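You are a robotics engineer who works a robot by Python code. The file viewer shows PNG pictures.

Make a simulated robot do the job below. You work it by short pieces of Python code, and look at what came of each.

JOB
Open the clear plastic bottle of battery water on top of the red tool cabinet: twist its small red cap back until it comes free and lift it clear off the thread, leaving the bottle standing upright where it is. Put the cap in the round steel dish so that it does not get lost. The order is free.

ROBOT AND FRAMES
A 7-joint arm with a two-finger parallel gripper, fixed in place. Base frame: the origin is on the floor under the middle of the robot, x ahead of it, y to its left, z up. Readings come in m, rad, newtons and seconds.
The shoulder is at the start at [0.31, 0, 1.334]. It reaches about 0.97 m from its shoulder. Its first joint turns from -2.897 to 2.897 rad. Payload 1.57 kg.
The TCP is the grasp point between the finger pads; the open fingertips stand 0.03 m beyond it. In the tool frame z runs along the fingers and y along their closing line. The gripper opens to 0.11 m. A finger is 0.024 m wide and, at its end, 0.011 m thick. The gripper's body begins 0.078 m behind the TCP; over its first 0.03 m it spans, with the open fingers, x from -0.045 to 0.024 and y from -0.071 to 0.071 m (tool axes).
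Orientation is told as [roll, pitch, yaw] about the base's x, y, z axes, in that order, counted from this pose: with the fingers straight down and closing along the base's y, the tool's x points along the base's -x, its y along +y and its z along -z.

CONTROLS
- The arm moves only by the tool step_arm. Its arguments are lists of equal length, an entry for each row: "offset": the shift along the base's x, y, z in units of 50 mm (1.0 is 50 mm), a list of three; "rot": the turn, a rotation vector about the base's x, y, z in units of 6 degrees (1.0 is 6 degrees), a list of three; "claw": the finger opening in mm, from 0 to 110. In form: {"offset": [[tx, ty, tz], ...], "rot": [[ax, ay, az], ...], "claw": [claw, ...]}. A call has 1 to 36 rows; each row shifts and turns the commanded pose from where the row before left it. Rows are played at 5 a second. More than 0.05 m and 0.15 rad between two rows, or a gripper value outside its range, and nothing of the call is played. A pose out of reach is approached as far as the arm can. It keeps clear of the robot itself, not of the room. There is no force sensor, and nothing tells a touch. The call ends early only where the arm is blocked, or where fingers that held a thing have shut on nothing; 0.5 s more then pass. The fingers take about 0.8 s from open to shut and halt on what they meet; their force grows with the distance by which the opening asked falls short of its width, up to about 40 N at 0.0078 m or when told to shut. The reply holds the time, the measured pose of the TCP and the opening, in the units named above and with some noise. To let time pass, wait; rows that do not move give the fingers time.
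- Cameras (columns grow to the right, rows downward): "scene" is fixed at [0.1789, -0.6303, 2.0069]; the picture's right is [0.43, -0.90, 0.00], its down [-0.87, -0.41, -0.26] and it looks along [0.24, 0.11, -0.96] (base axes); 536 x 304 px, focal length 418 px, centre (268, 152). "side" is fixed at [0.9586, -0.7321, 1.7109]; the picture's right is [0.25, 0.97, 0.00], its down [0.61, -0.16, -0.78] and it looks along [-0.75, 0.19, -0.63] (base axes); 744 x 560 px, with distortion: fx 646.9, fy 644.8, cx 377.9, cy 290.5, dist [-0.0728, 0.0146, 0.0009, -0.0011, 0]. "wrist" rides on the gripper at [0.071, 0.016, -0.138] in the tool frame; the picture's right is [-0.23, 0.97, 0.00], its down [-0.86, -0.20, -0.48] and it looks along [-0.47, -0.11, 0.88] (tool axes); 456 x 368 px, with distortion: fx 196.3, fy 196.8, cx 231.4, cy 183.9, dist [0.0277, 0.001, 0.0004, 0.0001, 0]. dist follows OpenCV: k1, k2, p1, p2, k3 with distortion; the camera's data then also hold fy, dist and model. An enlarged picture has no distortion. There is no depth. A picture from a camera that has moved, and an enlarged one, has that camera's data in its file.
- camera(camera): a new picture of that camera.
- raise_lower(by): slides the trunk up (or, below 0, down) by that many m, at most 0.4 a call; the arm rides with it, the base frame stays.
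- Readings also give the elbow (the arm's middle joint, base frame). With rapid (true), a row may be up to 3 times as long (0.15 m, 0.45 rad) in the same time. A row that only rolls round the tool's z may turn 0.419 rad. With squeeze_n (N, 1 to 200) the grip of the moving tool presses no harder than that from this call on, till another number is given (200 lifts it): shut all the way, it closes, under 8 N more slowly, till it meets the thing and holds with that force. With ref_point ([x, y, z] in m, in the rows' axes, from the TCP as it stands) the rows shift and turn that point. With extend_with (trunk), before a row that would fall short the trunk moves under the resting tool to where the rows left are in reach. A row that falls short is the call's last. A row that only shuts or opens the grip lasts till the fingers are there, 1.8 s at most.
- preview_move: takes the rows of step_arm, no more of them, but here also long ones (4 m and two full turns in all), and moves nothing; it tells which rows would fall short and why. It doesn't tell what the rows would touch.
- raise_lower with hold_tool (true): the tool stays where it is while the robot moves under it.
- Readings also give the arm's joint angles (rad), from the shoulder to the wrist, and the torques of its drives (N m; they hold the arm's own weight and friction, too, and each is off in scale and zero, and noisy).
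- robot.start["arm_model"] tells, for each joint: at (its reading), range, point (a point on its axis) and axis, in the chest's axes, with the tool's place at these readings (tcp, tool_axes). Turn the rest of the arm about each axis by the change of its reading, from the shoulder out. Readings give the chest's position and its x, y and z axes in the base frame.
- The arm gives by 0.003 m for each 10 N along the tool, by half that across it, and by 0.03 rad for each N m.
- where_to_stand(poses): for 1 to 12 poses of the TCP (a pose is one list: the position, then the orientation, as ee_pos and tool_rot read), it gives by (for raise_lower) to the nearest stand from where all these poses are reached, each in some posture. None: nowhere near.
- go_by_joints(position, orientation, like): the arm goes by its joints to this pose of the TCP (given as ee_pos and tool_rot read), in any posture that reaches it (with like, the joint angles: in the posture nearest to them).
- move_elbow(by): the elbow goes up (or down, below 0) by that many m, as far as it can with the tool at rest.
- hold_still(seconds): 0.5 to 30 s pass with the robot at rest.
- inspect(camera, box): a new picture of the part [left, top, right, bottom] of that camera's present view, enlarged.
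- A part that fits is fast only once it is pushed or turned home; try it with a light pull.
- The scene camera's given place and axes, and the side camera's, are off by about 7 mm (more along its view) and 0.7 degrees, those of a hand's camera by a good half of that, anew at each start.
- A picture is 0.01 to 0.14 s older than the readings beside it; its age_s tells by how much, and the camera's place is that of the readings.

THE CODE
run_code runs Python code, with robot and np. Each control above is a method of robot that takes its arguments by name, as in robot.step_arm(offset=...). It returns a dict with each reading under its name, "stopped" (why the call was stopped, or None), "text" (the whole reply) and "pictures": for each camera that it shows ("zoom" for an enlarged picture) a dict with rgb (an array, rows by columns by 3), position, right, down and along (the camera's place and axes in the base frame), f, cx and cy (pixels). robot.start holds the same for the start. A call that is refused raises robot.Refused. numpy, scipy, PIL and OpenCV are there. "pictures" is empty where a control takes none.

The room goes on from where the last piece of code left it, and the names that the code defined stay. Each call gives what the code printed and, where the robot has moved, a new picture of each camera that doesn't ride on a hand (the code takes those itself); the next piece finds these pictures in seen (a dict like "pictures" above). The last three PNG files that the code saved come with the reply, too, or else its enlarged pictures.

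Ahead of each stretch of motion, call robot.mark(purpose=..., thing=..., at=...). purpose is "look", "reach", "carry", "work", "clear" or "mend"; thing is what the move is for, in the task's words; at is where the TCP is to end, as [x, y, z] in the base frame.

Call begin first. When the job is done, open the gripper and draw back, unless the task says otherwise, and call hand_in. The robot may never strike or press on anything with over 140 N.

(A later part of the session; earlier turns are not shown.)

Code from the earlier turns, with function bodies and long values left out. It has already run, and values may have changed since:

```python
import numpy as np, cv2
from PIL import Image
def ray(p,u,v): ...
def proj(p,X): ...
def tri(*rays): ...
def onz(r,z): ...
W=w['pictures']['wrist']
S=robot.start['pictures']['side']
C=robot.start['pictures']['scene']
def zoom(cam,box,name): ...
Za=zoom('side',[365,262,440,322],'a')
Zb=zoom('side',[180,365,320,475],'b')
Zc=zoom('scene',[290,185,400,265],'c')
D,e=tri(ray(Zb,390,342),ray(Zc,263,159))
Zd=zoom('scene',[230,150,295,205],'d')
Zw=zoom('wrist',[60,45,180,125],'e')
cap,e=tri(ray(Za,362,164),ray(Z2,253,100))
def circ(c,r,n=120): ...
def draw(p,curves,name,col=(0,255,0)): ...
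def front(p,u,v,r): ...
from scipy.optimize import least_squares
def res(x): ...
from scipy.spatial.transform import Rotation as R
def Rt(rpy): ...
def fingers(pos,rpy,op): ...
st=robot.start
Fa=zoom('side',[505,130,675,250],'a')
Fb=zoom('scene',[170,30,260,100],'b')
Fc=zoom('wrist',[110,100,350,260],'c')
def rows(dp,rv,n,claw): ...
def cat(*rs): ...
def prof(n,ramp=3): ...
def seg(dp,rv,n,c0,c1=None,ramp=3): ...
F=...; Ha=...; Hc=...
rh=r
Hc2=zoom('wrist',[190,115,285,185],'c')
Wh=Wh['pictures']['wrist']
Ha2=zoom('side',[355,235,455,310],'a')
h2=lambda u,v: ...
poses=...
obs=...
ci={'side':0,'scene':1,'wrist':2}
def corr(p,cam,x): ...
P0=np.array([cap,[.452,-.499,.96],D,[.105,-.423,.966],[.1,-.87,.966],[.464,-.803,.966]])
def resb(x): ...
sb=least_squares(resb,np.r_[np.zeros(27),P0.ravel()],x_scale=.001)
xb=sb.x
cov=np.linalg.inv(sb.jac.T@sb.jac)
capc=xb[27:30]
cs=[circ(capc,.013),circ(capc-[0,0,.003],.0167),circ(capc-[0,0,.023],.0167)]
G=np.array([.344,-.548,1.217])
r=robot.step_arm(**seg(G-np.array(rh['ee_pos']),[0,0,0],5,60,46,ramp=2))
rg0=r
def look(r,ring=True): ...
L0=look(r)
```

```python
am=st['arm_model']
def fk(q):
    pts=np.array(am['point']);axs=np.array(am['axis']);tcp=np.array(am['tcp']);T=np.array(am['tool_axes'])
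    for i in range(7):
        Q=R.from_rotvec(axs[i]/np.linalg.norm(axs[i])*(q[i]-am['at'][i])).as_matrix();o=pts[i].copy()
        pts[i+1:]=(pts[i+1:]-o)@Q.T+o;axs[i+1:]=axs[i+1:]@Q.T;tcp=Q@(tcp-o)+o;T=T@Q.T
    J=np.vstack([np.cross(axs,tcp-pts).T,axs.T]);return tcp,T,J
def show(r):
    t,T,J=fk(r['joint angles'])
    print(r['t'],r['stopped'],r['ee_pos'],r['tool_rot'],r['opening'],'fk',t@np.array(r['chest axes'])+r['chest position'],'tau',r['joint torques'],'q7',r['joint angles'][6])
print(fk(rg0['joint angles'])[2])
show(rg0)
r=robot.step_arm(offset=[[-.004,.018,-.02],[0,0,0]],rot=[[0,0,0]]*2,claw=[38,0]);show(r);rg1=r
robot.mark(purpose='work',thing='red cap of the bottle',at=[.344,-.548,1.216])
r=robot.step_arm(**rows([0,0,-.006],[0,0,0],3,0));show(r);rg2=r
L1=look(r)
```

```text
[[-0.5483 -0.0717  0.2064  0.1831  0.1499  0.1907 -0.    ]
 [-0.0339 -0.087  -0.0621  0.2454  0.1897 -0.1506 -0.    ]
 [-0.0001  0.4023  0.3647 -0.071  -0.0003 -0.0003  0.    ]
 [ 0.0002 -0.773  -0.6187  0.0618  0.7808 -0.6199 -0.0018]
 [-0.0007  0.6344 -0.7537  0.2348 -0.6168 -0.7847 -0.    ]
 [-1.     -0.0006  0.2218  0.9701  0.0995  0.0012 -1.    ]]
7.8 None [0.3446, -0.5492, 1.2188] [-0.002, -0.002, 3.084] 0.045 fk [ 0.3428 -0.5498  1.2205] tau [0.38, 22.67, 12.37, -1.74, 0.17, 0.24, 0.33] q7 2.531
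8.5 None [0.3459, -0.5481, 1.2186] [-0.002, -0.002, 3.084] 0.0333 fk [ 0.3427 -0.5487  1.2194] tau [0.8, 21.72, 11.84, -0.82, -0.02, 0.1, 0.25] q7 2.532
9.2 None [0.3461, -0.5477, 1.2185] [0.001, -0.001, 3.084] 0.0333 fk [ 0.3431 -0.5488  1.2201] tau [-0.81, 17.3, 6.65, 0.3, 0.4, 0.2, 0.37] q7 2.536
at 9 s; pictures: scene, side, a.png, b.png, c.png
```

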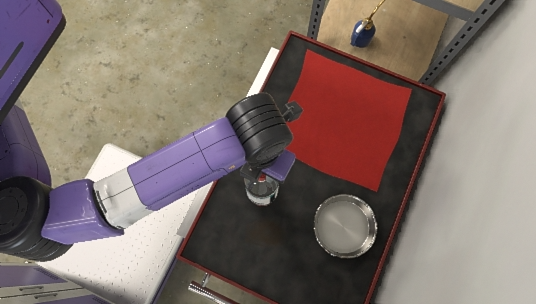

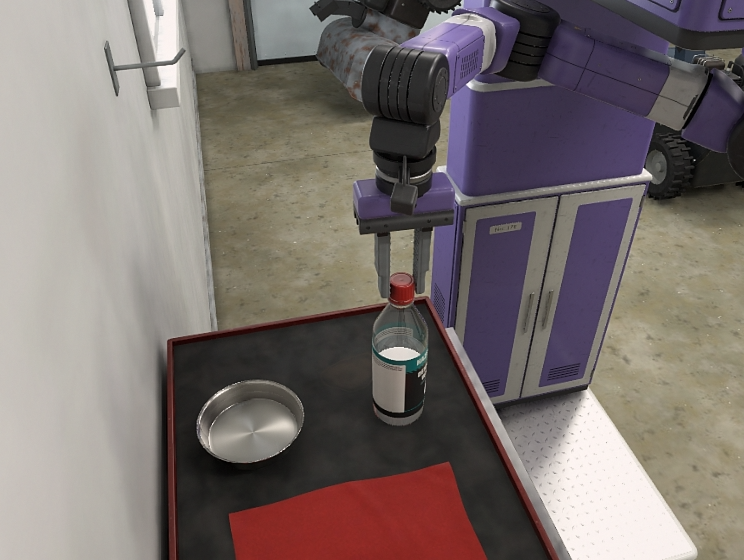

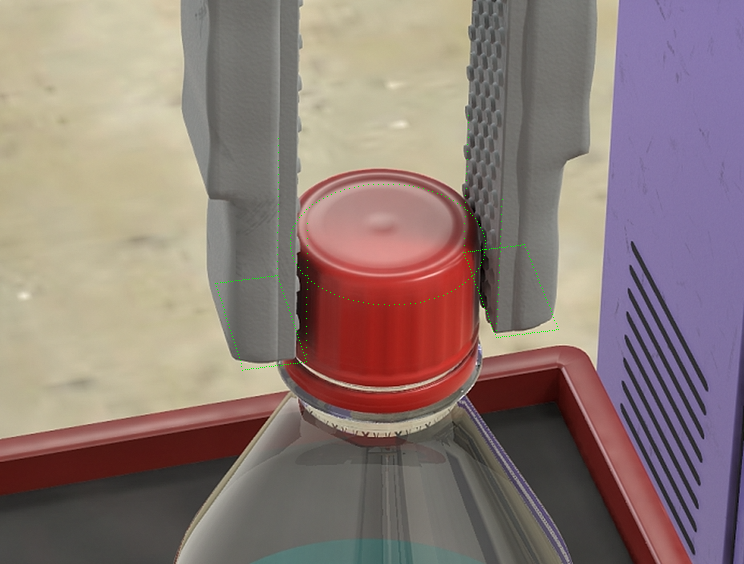

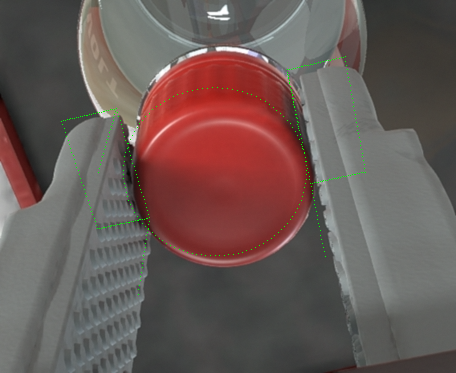

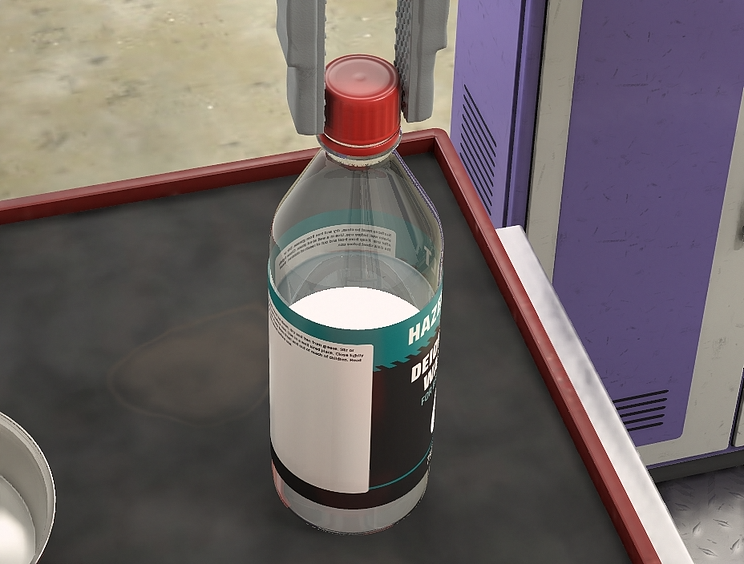

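```python
r=robot.step_arm(**cat(rows([0,0,-.005],[0,0,0],2,0),seg([0,0,0],[0,0,np.radians(15)],5,0,ramp=1)));show(r);rt1=r
L2=look(r)
```

```text
10.9 None [0.3438, -0.5462, 1.2185] [0.004, 0.0, -2.951] 0.0333 fk [ 0.344  -0.5461  1.2201] tau [0.38, 11.16, 2.55, 1.19, -0.07, 0.57, 0.01] q7 2.295
at 11 s; pictures: scene, side, a.png, b.png, c.png
```

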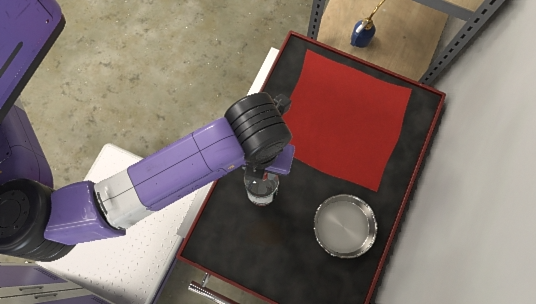

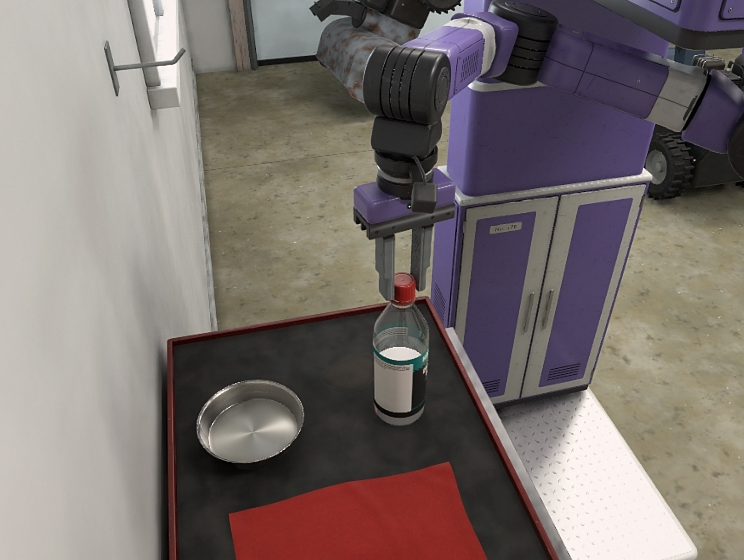

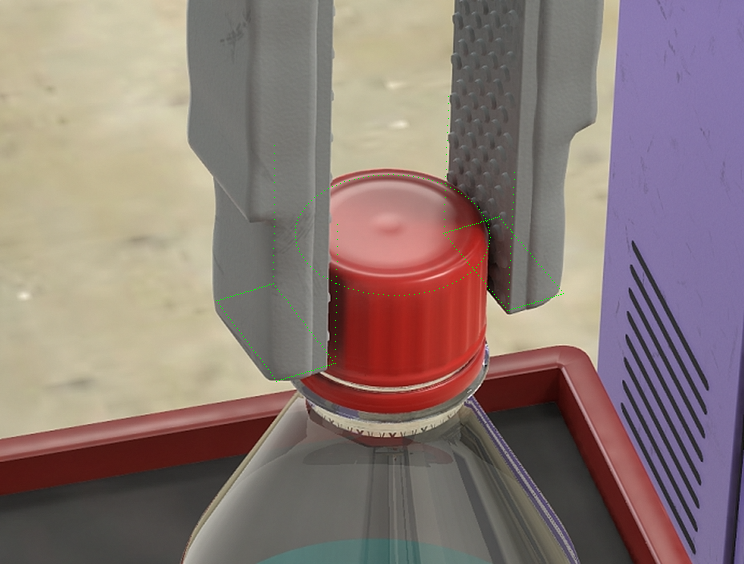

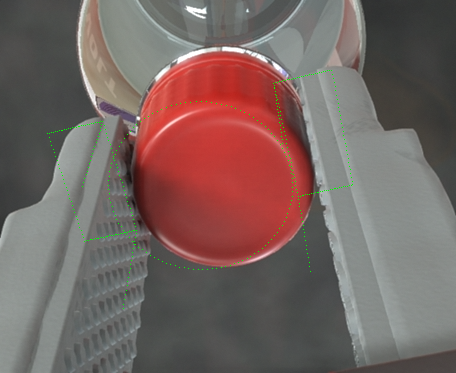

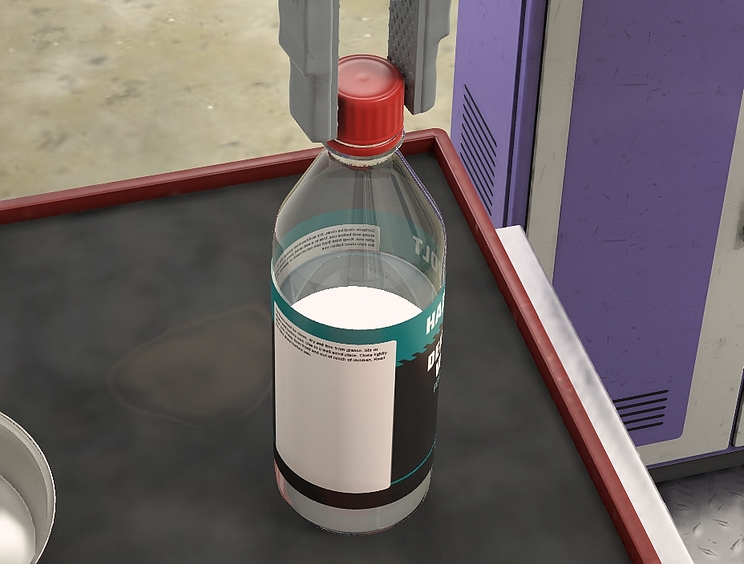

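```python
r=robot.step_arm(**rows([-.0003,-.001,-.010],[-.005,0,0],4,0));show(r);rt2=r
L3=look(r,False)
```

```text
11.9 None [0.3437, -0.5461, 1.2184] [0.011, 0.003, -2.945] 0.0333 fk [ 0.3437 -0.5445  1.2192] tau [-0.55, 4.17, -5.15, 1.38, -0.45, 0.97, 0.04] q7 2.288
at 12 s; pictures: scene, side, a.png, b.png, c.png
```

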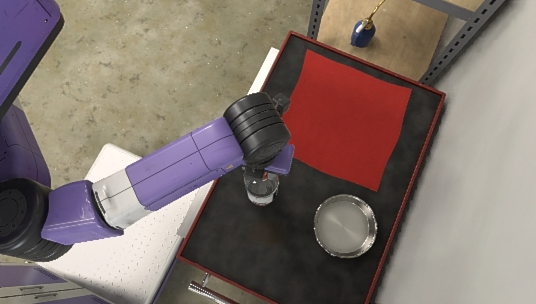

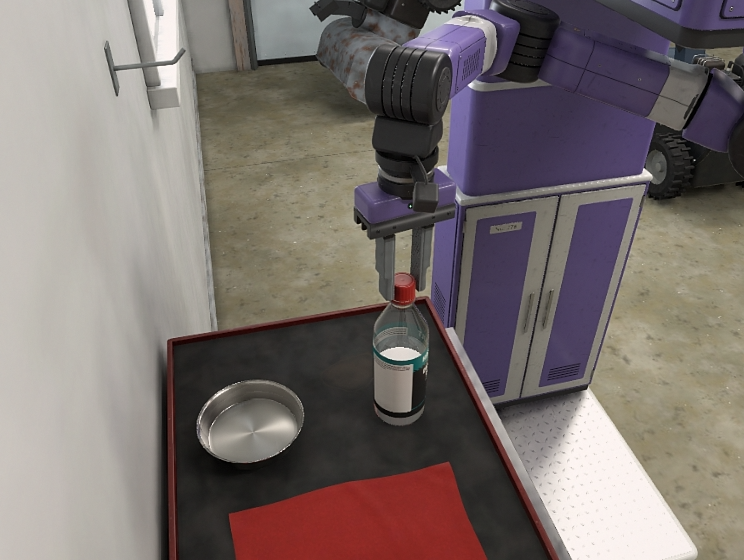

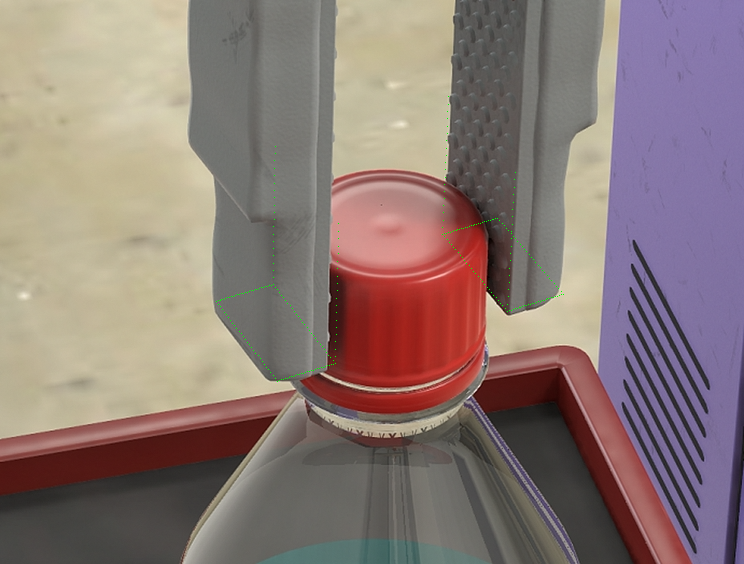

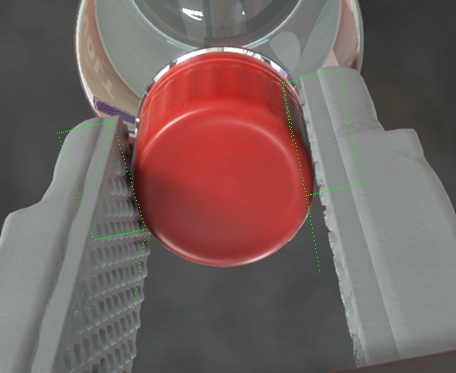

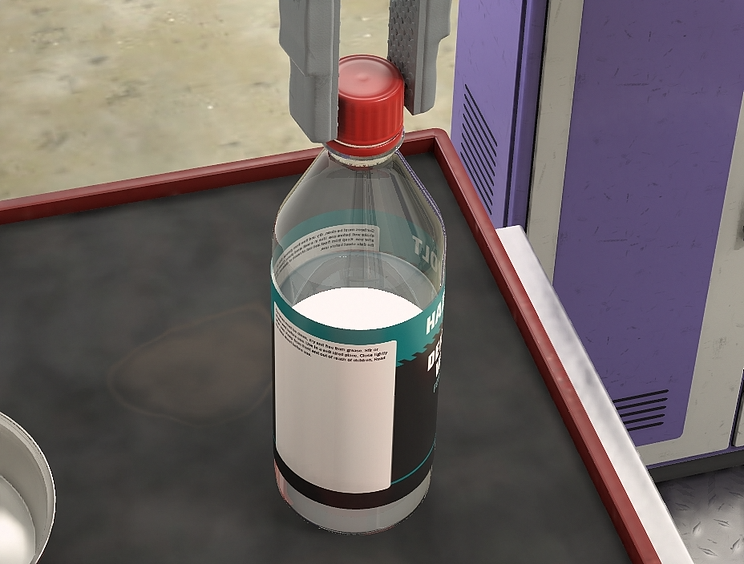

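```python
def label_edge(p,row=420):
    g=p['rgb'][row-10:row+10,:,1].astype(float).mean(0);d=g[300:436]-g[302:438];return 301+int(np.argmax(d))
def label_ang(p): return np.degrees(np.arcsin((label_edge(p)-356)/82))
r=robot.step_arm(**rows([0,0,0],[0,0,np.radians(7)],3,0));show(r);rt3=r
L4=look(r,False)
print([(label_edge(L[2]),round(label_ang(L[2]),1)) for L in (L0,L1,L2,L3,L4)])
```

```text
12.8 None [0.3436, -0.5478, 1.2166] [0.012, 0.003, -2.825] 0.0333 fk [ 0.3421 -0.5454  1.2175] tau [-0.41, 4.62, -3.09, 1.86, -0.5, 0.99, -0.15] q7 2.166
[(371, np.float64(10.5)), (371, np.float64(10.5)), (393, np.float64(26.8)), (393, np.float64(26.8)), (395, np.float64(28.4))]
at 13 s; pictures: scene, side, a.png, b.png, c.png
```

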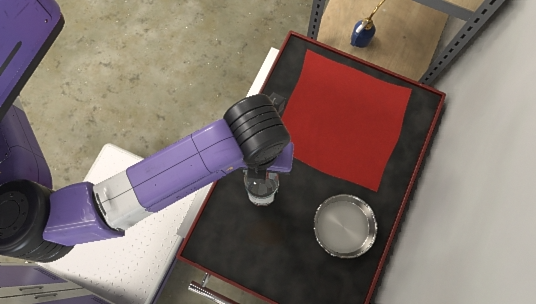

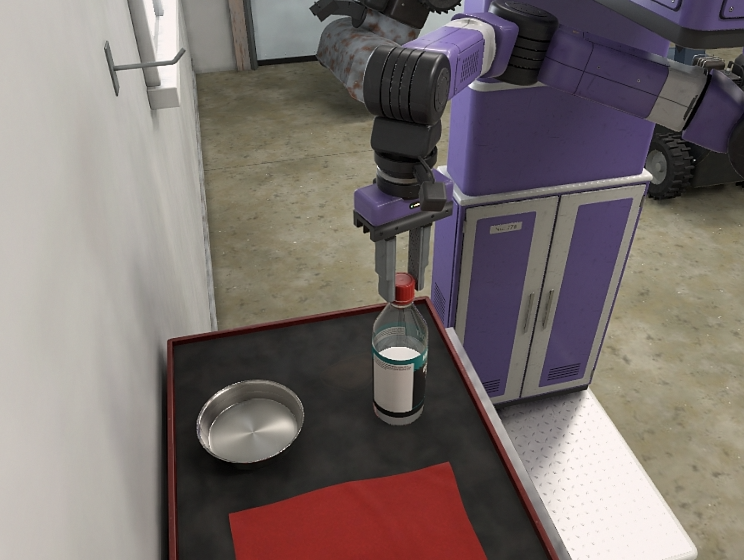

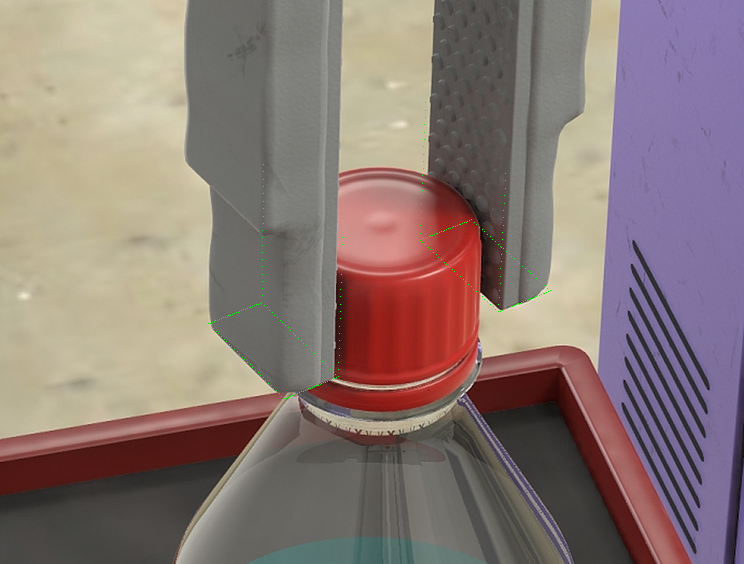

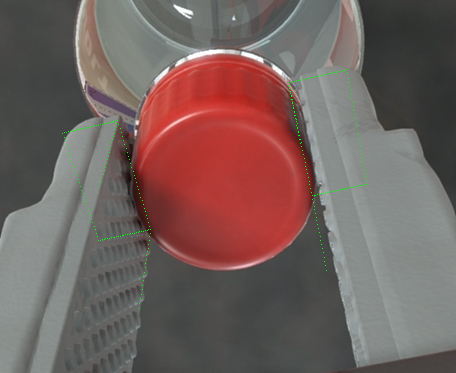

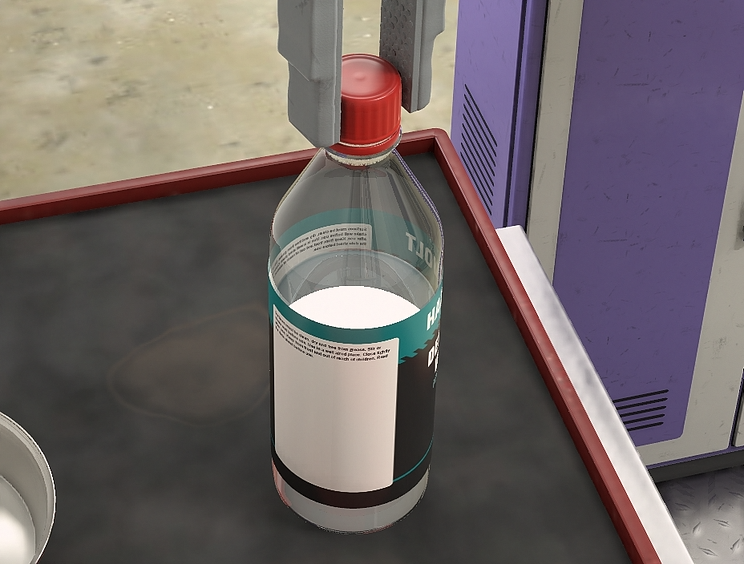

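```python
from scipy.ndimage import map_coordinates, gaussian_filter1d
def unwrap(p,c,rad,zs,angs,ch=0):
    A,Zz=np.meshgrid(np.radians(angs),zs)
    X=np.stack([c[0]+rad*np.cos(A),c[1]+rad*np.sin(A),Zz],-1).reshape(-1,3)
    uv=proj(p,X)
    return np.stack([map_coordinates(p['rgb'][:,:,k].astype(float),[uv[:,1],uv[:,0]],order=1).reshape(A.shape) for k in range(3)],-1)
angs=np.arange(-50,40,.125)
ims=[];profs=[];ims2=[]
for L,uv in ((L1,(380,222)),(L2,(387,224)),(L3,(387,225)),(L4,(380,222))):
    p=corr(L[0],'side',xb);c=onz(ray(p,*uv),capc[2]);print(c)
    u=unwrap(p,c,.0167,np.linspace(1.199,1.185,50),angs);g=u[:,:,0].mean(0);g=gaussian_filter1d(g,4)-gaussian_filter1d(g,50);profs.append(g)
    u=u[:,:,0]-gaussian_filter1d(u[:,:,0],60,axis=1);ims.append(np.clip(128+u*8,0,255))
    p=corr(L[2],'side',xb)
    ims2.append(unwrap(p,c,.0388,np.linspace(1.10,1.04,110),angs))
Image.fromarray(np.vstack(ims).astype(np.uint8)).save('a.png');Image.fromarray(np.vstack(ims2).astype(np.uint8)).save('b.png')
from scipy.signal import find_peaks
for g in profs: print(angs[find_peaks(-g,prominence=2)[0]])
for u in ims2:
    g=gaussian_filter1d(u[80:,:,1].mean(0),3);print(angs[np.argmin(np.diff(g))])
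Image.fromarray(np.hstack([L[1]['rgb'][30:280,100:340] for L in (L2,L3,L4)])).resize((1440,500),Image.BICUBIC).save('c.png')
```

```text
[ 0.3439 -0.5484  1.2053]
[ 0.3447 -0.5474  1.2053]
[ 0.345  -0.5474  1.2053]
[ 0.3439 -0.5484  1.2053]
[-26.5   -12.625   2.875  18.125  34.   ]
[-45.125 -27.875 -13.875   1.5    17.125  32.625]
[-45.    -27.875 -13.875   1.625  17.125  32.625]
[-41.375 -23.75   -9.625   5.875  21.375  36.875]
-4.25
9.375
9.5
13.25
at 13 s; pictures: a.png, b.png, c.png
```

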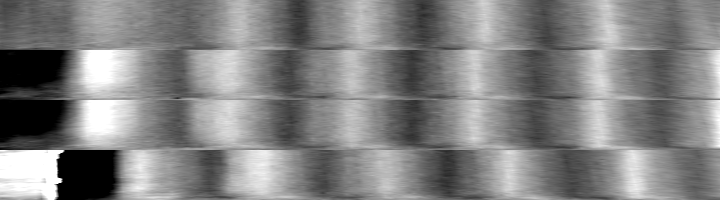

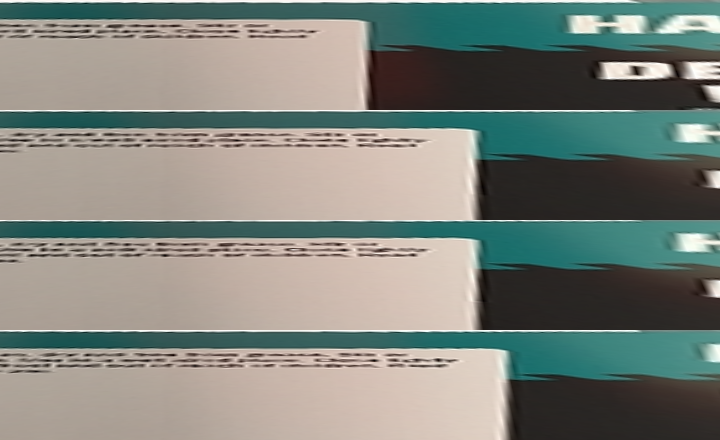

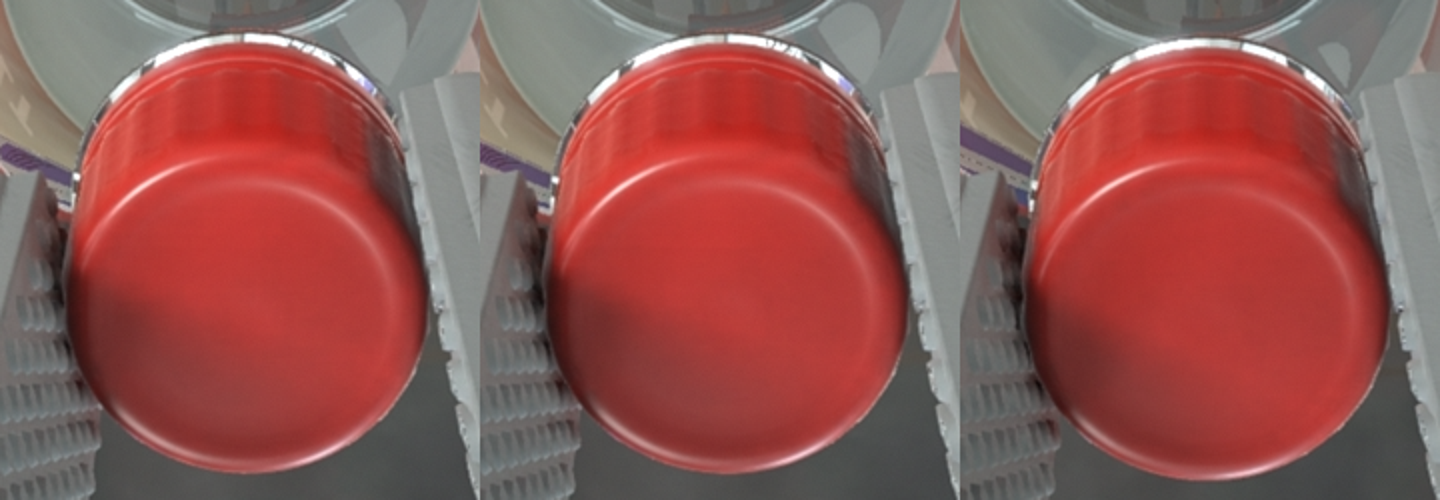

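```python
for x in (rh,rg0,rg1,rg2,rt1,rt2,rt3): print(x['joint angles'],x['chest position'],x['chest axes'][2])
tau0=np.mean([rh['joint torques'],rg0['joint torques'],rg0['joint torques']],0);print(tau0)
t0,T0,J0=fk(rg0['joint angles'])
def relpose(x):
    t,T,J=fk(x['joint angles']);return t-t0,R.from_matrix(T.T@np.linalg.inv(T0.T)),J
cm=[(rg1,[-.0002,.0009,-.001],R.identity()),(rg2,[-.0002,.0009,-.007],R.identity()),(rt1,[-.0002,.0009,-.012],R.from_rotvec([0,0,np.radians(15)]))]
cm.append((rt2,[-.0005,-.0001,-.022],R.from_rotvec([-.005,0,0])*cm[-1][2]))
cm.append((rt3,[-.0005,-.0001,-.022],R.from_rotvec([0,0,np.radians(7)])*cm[-1][2]))
A=[];b=[];wt=np.array([1,1,1,.4,.4,.4])
for x,pc,Rc in cm:
    dp,Rm,J=relpose(x);dt=np.array(x['joint torques'])-tau0
    e=np.r_[np.array(pc)-dp,(Rc*Rm.inv()).as_rotvec()]
    print('meas',dp,'tilt',fk(x['joint angles'])[1][2],'err',e,'W',np.linalg.lstsq(J.T*np.array([1,1,1,1,6,6,6])[:,None],dt*np.array([1,1,1,1,6,6,6]),rcond=None)[0].round(2))
    A.append(J*dt*wt[:,None]);b.append(e*wt)
A=np.vstack(A);b=np.concatenate(b)
c0=np.array([.0015,.0015,.0015,.0015,.03,.03,.03])
cfit=np.linalg.lstsq(np.vstack([A/.0007,np.diag(1/c0)]),np.r_[b/.0007,np.ones(7)],rcond=None)[0];print(cfit,1/cfit);print((A@cfit-b).reshape(-1,6))
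J=fk(rt3['joint angles'])[2];Cc=J@np.diag(cfit)@J.T;print(Cc*1000)
print(Cc@np.array([0,0,-40,0,0,0]))
```

```text
[2.264, 1.841, -1.417, 1.545, 1.843, -1.728, 2.525] [0.3092, -0.0026, 1.3332] [0.0001, -0.0009, 1.0]
[2.258, 1.794, -1.47, 1.567, 1.794, -1.672, 2.531] [0.3092, -0.0026, 1.3327] [0.0001, -0.0009, 1.0]
[2.26, 1.792, -1.47, 1.571, 1.794, -1.672, 2.532] [0.3093, -0.0026, 1.3327] [0.0001, -0.0009, 1.0]
[2.26, 1.791, -1.468, 1.574, 1.789, -1.67, 2.536] [0.3091, -0.0021, 1.333] [0.0, -0.0005, 1.0]
[2.258, 1.768, -1.443, 1.578, 1.768, -1.691, 2.295] [0.3086, 0.0001, 1.3331] [-0.0002, 0.0, 1.0]
[2.262, 1.775, -1.454, 1.583, 1.773, -1.674, 2.288] [0.3082, 0.0021, 1.3333] [-0.0004, 0.0007, 1.0]
[2.264, 1.763, -1.445, 1.58, 1.765, -1.682, 2.166] [0.3083, 0.0019, 1.333] [-0.0004, 0.0006, 1.0]
[ 0.41   22.7733 12.15   -1.4233  0.16    0.23    0.3167]
meas [-0.0002  0.0011 -0.0011] tilt [-0.0015  0.0017 -1.    ] err [ 0.     -0.0002  0.0001 -0.0018  0.0003 -0.0009] W [-1.08  2.51 -2.41 -0.67 -0.06  0.07]
meas [ 0.0004  0.0005 -0.001 ] tilt [-0.0015 -0.0037 -1.    ] err [-0.0006  0.0004 -0.006   0.0037  0.0003  0.0003] W [  2.33   0.94 -14.47  -0.03   0.45  -0.06]
meas [ 0.0018  0.0011 -0.0013] tilt [ 0.0017 -0.0049 -1.    ] err [-0.002  -0.0002 -0.0107  0.0044  0.0035  0.0124] W [ -0.8    3.1  -29.27  -1.21  -0.33   0.31]
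meas [ 0.0019  0.0007 -0.0028] tilt [ 0.0043 -0.0098 -0.9999] err [-0.0024 -0.0008 -0.0192  0.0042  0.0061  0.0061] W [  1.54  -3.72 -48.1   -0.17   0.14   0.27]
meas [ 0.0001  0.0001 -0.0041] tilt [ 0.0082 -0.0077 -0.9999] err [-0.0006 -0.0002 -0.0179  0.0019  0.0093  0.0103] W [  0.52   0.03 -45.72  -1.13  -0.15   0.46]
[0.0005 0.0007 0.0019 0.0016 0.021  0.03   0.0303] [1929.9578 1398.8571  516.0861  612.1395   47.5938   33.3285   32.9947]
[[-0.0013  0.0004 -0.0007  0.0009  0.0021  0.0013]
 [ 0.0002  0.0025  0.0004  0.0043  0.0014 -0.0001]
 [ 0.001   0.0008  0.0003  0.0015  0.0005 -0.0013]
 [ 0.0002 -0.0004  0.0013  0.0014  0.0008 -0.0003]
 [-0.0005 -0.0014  0.0015  0.0007 -0.0014  0.0009]]
[[ 1.855  -0.2012  0.1133 -1.2778 -6.6904  1.038 ]
 [-0.2012  1.5415 -0.1106  6.024   1.2384  0.8633]
 [ 0.1133 -0.1106  0.3853 -0.7253 -0.4426  0.0394]
 [-1.2778  6.024  -0.7253 25.3865  5.0824  1.5483]
 [-6.6904  1.2384 -0.4426  5.0824 27.9863 -1.2712]
 [ 1.038   0.8633  0.0394  1.5483 -1.2712 32.7546]]
[-0.0045  0.0044 -0.0154  0.029   0.0177 -0.0016]
at 13 s; pictures: none, as the robot has not moved
```

```python
def wr(x):
    J=fk(x['joint angles'])[2];dt=np.array(x['joint torques'])-tau0
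    Mw=np.linalg.solve(J[3:,4:].T,dt[4:]);Fz=(dt[1]/J[2,1]+dt[2]/J[2,2])/2
    z=Rt(x['tool_rot'])[:,2];print('  Fz %.1f'%Fz,'Mwrist',Mw.round(2),'tilt x,y',np.array([z[1],-z[0]]),'chest',x['chest position'])
for x in (rg0,rg1,rg2,rt1,rt2,rt3): wr(x)
r=robot.step_arm(**rows([-.001,.002,.001],[.013,.007,0],3,0));show(r);wr(r);rt4=r
L5=look(r,False)
```

```text
Fz 0.2 Mwrist [ 0.   -0.01 -0.01] tilt x,y [0.0021 0.0019] chest [0.3092, -0.0026, 1.3327]
  Fz -1.7 Mwrist [-0.07  0.22  0.07] tilt x,y [0.0021 0.0019] chest [0.3093, -0.0026, 1.3327]
  Fz -14.3 Mwrist [ 0.21 -0.13 -0.05] tilt x,y [-0.0009  0.0011] chest [0.3091, -0.0021, 1.333]
  Fz -27.6 Mwrist [-0.42 -0.1   0.31] tilt x,y [-0.0039 -0.0008] chest [0.3086, 0.0001, 1.3331]
  Fz -46.8 Mwrist [-0.96 -0.19  0.27] tilt x,y [-0.0102 -0.0051] chest [0.3082, 0.0021, 1.3333]
  Fz -43.3 Mwrist [-1.04 -0.16  0.46] tilt x,y [-0.0105 -0.0066] chest [0.3083, 0.0019, 1.333]
13.5 None [0.3434, -0.5456, 1.218] [0.008, 0.002, -2.822] 0.0332 fk [ 0.3447 -0.5462  1.2194] tau [-0.09, 5.7, -3.43, 2.09, 0.8, -0.77, 0.08] q7 2.168
  Fz -42.5 Mwrist [1.1  0.42 0.24] tilt x,y [-0.007  -0.0044] chest [0.3104, 0.0002, 1.3339]
at 13 s; pictures: scene, side, a.png, b.png, c.png
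```

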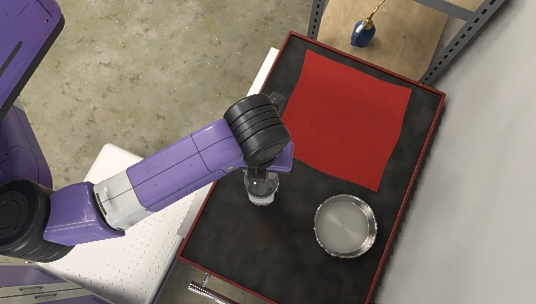

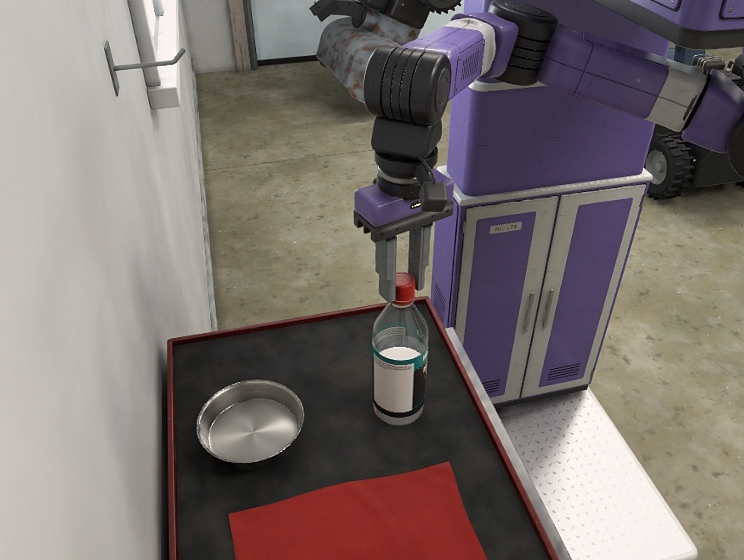

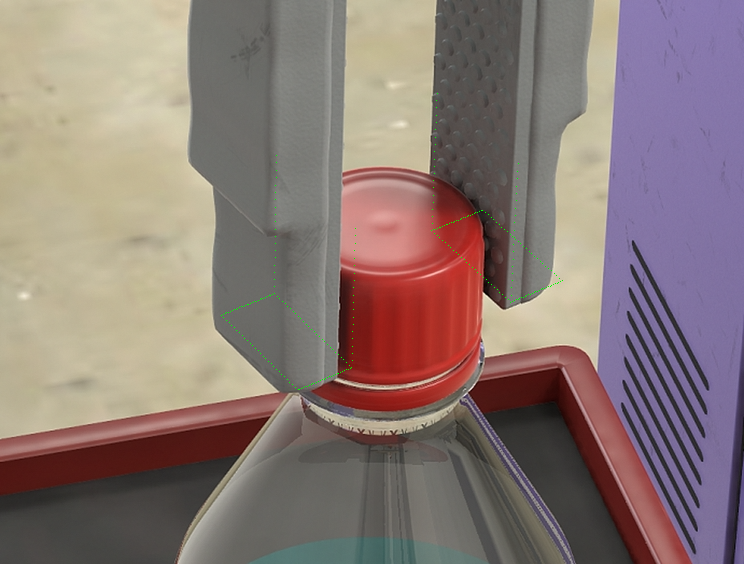

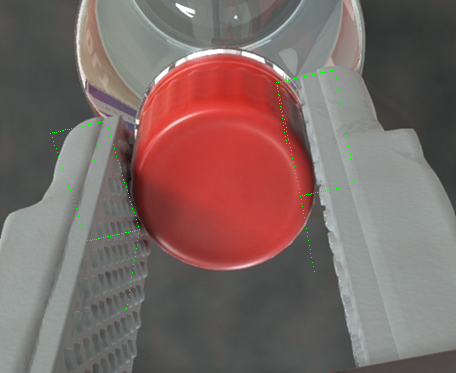

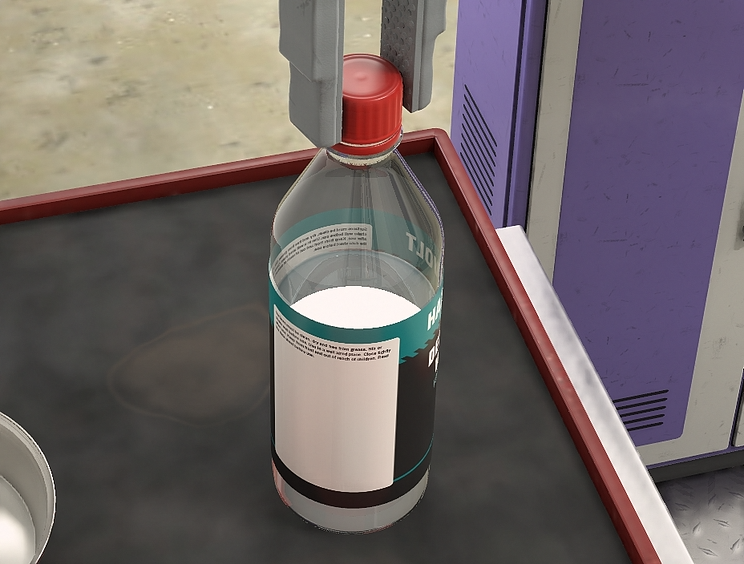

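```python
r=robot.step_arm(**cat(rows([-.0002,-.0009,0],[0,0,0],1,0),rows([0,0,0],[0,0,np.radians(6)],4,0)));show(r);wr(r);rt5=r
L6=look(r,False)
tmpl=L4[0]['rgb'][205:240,360:400,1].astype(np.float32)
def dimple(L):
    m=cv2.matchTemplate(L[0]['rgb'][150:260,340:425,1].astype(np.float32),tmpl,cv2.TM_CCOEFF_NORMED);m2=cv2.resize(m,None,fx=8,fy=8,interpolation=cv2.INTER_CUBIC)
    i,j=np.unravel_index(m2.argmax(),m2.shape);return ((j+.5)/8-.5+340+20,(i+.5)/8-.5+150+17),m.max()
def state(L):
    uv,q=dimple(L);p=corr(L[0],'side',xb);c=onz(ray(p,*uv),capc[2])
    u=unwrap(p,c,.0167,np.linspace(1.199,1.185,50),angs);g=u[:,:,0].mean(0);g=gaussian_filter1d(g,4)-gaussian_filter1d(g,50)
    u=unwrap(corr(L[2],'side',xb),c,.0388,np.linspace(1.06,1.04,30),angs);h=gaussian_filter1d(u[:,:,1].mean(0),3)
    print(np.round(uv,1),round(float(q),2),c,'ribs',angs[find_peaks(-g,prominence=2)[0]],'label',angs[np.argmin(np.diff(h))])
for L in (L1,L2,L3,L4,L5,L6): state(L)
```

```text
14.7 None [0.3432, -0.547, 1.216] [0.003, 0.001, -2.721] 0.0332 fk [ 0.3446 -0.5463  1.2183] tau [1.0, 5.4, -3.64, 0.47, -0.36, -0.21, -0.03] q7 2.065
  Fz -43.1 Mwrist [-0.18  0.7   0.34] tilt x,y [-0.0023 -0.0021] chest [0.3105, 0.0005, 1.3339]
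[379.6 223.4] 0.99 [ 0.3443 -0.5486  1.2053] ribs [-26.25  -12.375   3.125  18.5    34.375] label -4.125
[386.7 223.6] 0.99 [ 0.3446 -0.5474  1.2053] ribs [-44.875 -27.75  -13.625   1.75   17.375  32.875] label 9.5
[386.6 224.4] 0.99 [ 0.3448 -0.5475  1.2053] ribs [-44.625 -27.625 -13.625   1.875  17.5    33.   ] label 9.75
[380.1 221.9] 1.0 [ 0.3439 -0.5484  1.2053] ribs [-41.5   -23.75   -9.625   5.875  21.375  36.875] label 13.25
[382.6 221.7] 0.99 [ 0.3439 -0.5479  1.2053] ribs [-40.75  -23.75   -9.375   6.125  21.5    37.25 ] label 13.0
[380.8 218.6] 0.94 [ 0.343  -0.548   1.2053] ribs [-40.75  -33.25  -18.375  -3.75   12.     27.75 ] label 16.0
at 15 s; pictures: scene, side, a.png, b.png, c.png
```

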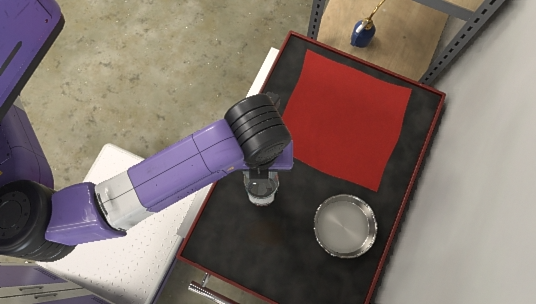

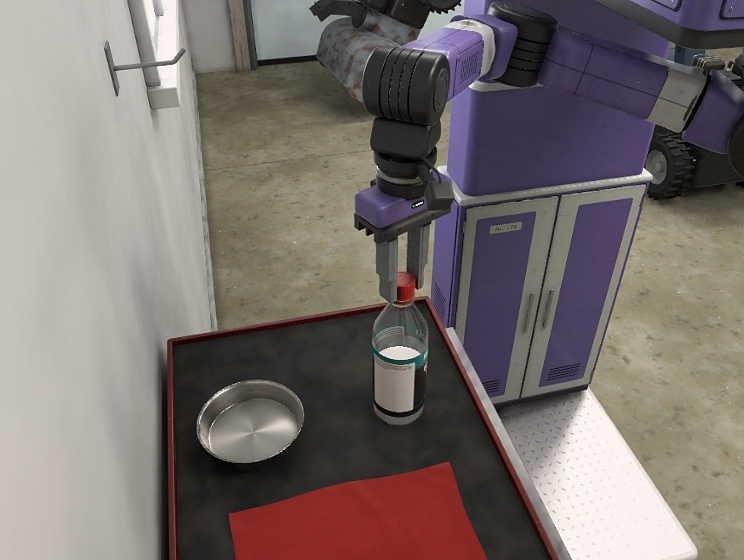

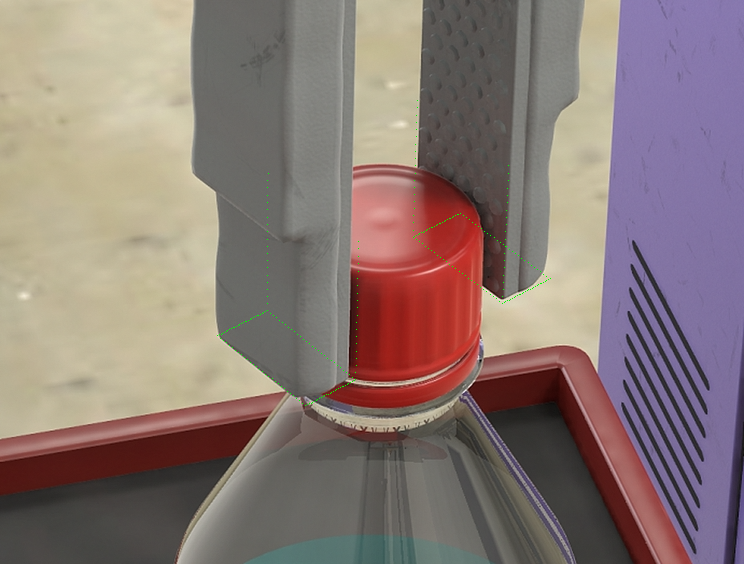

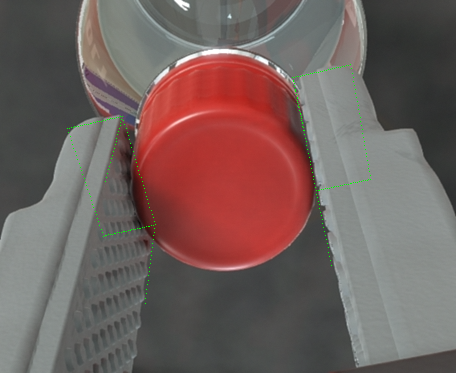

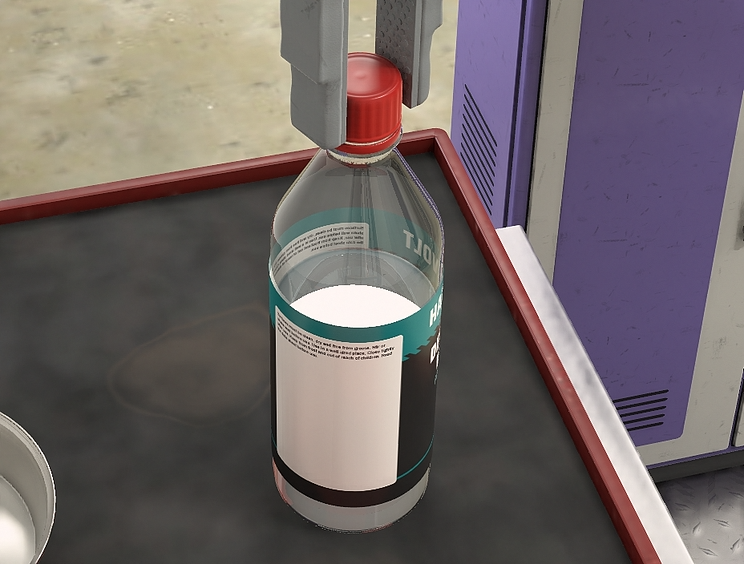

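```python
r=robot.step_arm(**rows([.0002,0,0],[0,0,np.radians(8)],5,0));show(r);wr(r);rt6=r
L7=look(r,False);state(L7)
```

```text
16.0 None [0.3434, -0.5459, 1.2166] [0.0, -0.003, -2.586] 0.0332 fk [ 0.3451 -0.5452  1.2183] tau [0.78, 5.94, -3.45, 1.77, 0.1, 0.23, -0.15] q7 1.932
  Fz -42.2 Mwrist [-0.1   0.08  0.47] tilt x,y [-0.0016  0.0025] chest [0.3105, 0.0005, 1.3339]
[386.2 221.4] 0.66 [ 0.344  -0.5473  1.2053] ribs [-28.375 -22.875 -11.      4.5    20.25   36.   ] label 20.625
at 16 s; pictures: scene, side, a.png, b.png, c.png
```

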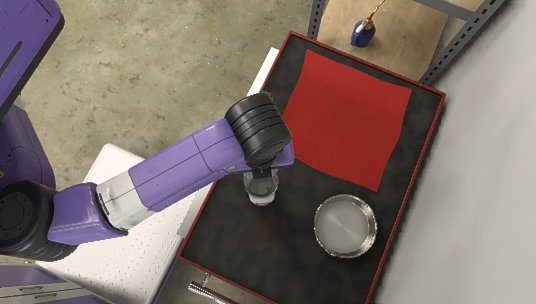

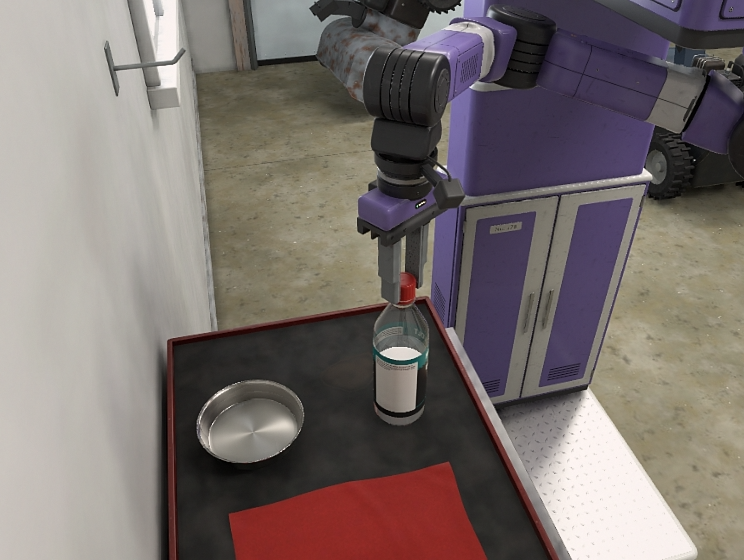

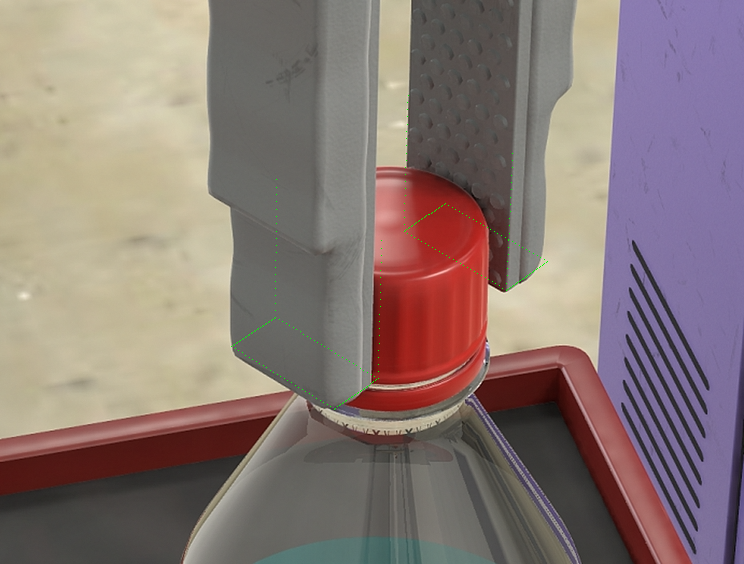

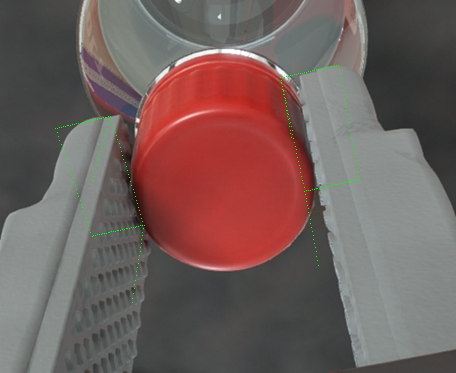

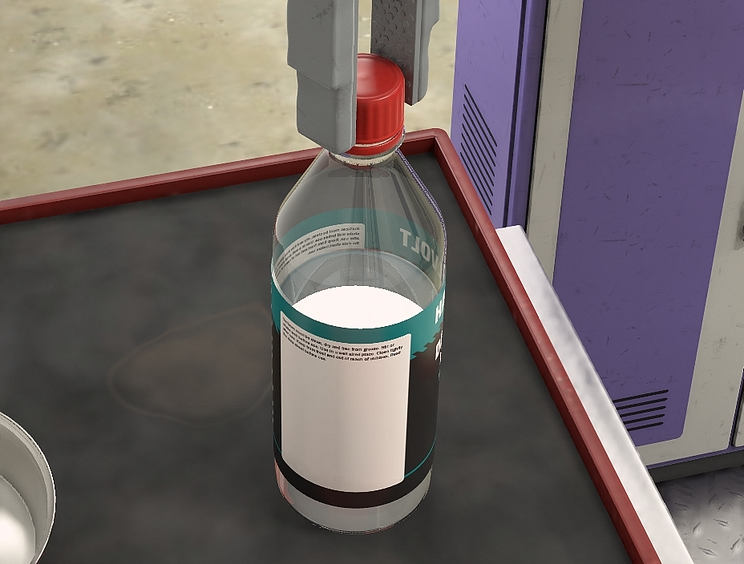

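```python
def bottle(L):
    p=corr(L[2],'side',xb);im=p['rgb'].astype(float)
    g=im[410:430,:,1].mean(0);d=g[:-2]-g[2:];e=1+360+np.argmax(d[360:436])
    return e
r=robot.step_arm(**cat(rows([0,0,-.0014],[0,0,0],1,0),rows([0,0,0],[0,0,np.radians(4)],3,0)));show(r);wr(r);rt7=r
L8=look(r,False);state(L8);print([bottle(L) for L in (L1,L2,L4,L6,L7,L8)])
```

```text
17.0 None [0.3431, -0.5459, 1.2165] [0.003, -0.001, -2.514] 0.0332 fk [ 0.3435 -0.5458  1.2179] tau [0.3, 4.32, -4.89, 0.84, -0.39, 0.36, -0.11] q7 1.857
  Fz -46.2 Mwrist [-0.56  0.27  0.43] tilt x,y [-0.003 -0.001] chest [0.3096, 0.0005, 1.3324]
[391.7 166.7] 0.51 [ 0.3294 -0.5421  1.2053] ribs [-25.75  -20.625 -10.25    5.     21.     36.   ] label 20.5
[np.int64(371), np.int64(393), np.int64(395), np.int64(399), np.int64(406), np.int64(407)]
at 17 s; pictures: scene, side, a.png, b.png, c.png
```

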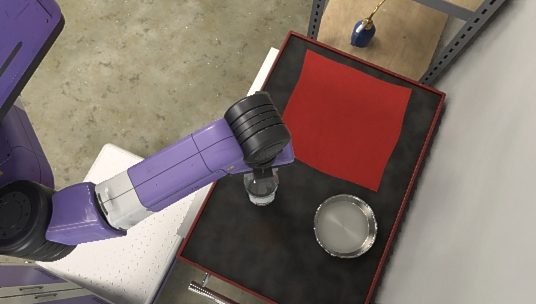

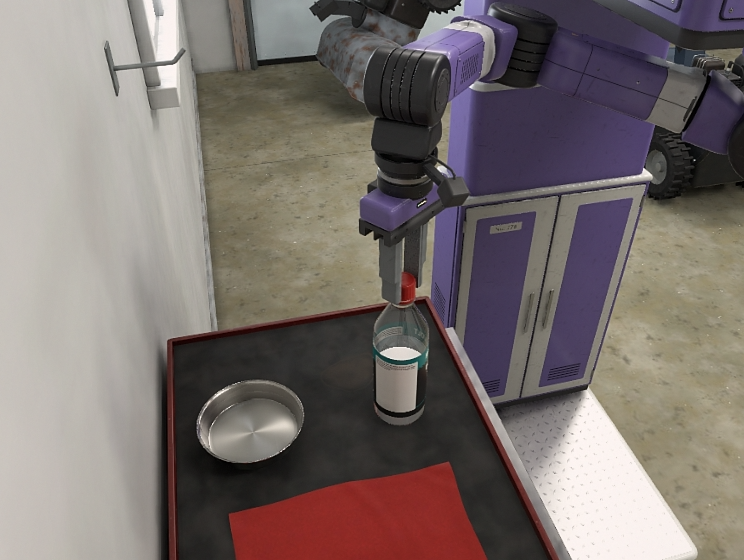

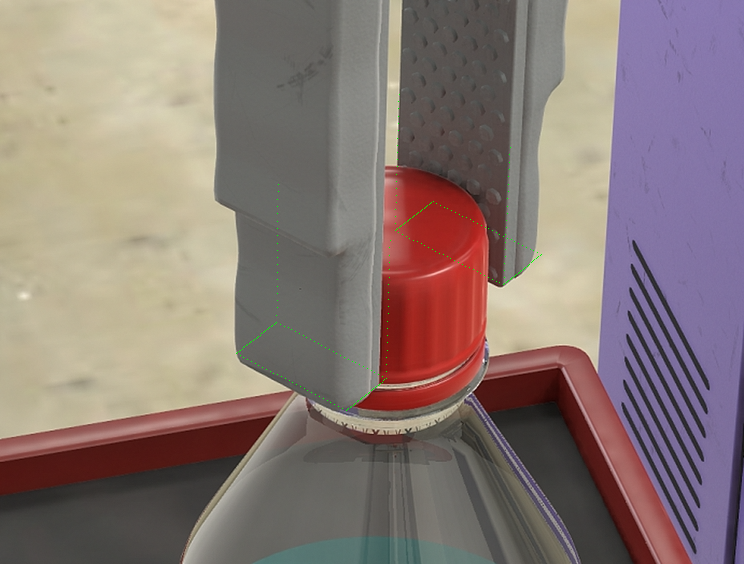

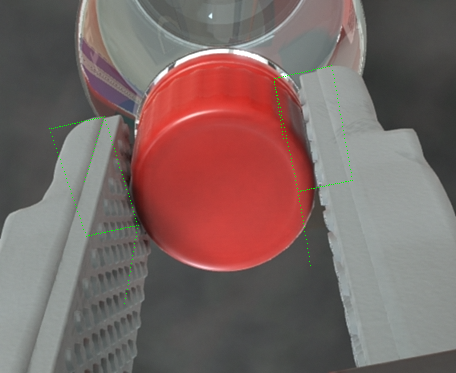

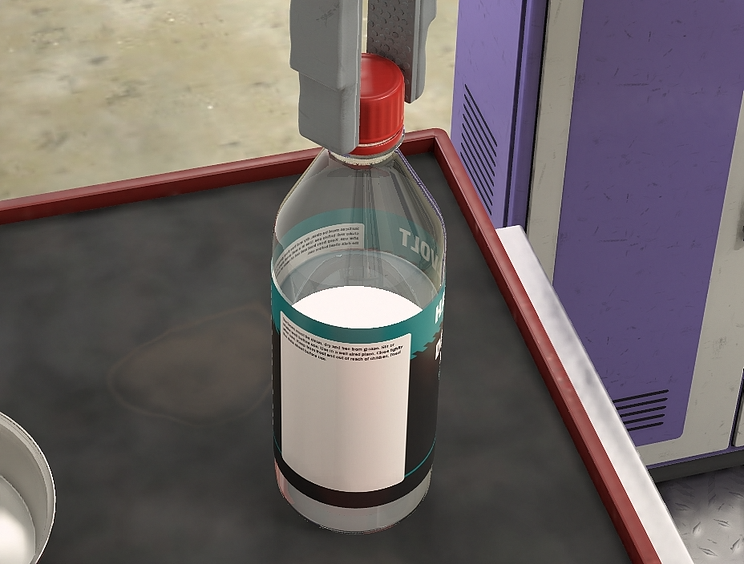

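```python
r=robot.step_arm(**rows([0,.0003,0],[0,0,np.radians(8)],5,0));show(r);wr(r);rt8=r
L9=look(r,False);print([bottle(L) for L in (L7,L8,L9)])
Image.fromarray(np.hstack([L[1]['rgb'][30:280,100:340] for L in (L7,L8,L9)])).resize((1440,500),Image.BICUBIC).save('b.png')
```

```text
18.4 None [0.3433, -0.5455, 1.2165] [0.003, -0.007, -2.365] 0.0332 fk [ 0.3439 -0.5451  1.2178] tau [-0.73, 4.74, -4.58, 2.12, 0.17, -0.31, -0.01] q7 1.719
  Fz -45.3 Mwrist [0.3  0.45 0.32] tilt x,y [-0.007   0.0029] chest [0.3096, 0.0003, 1.3324]
[np.int64(406), np.int64(407), np.int64(407)]
at 18 s; pictures: scene, side, a.png, c.png, b.png
```

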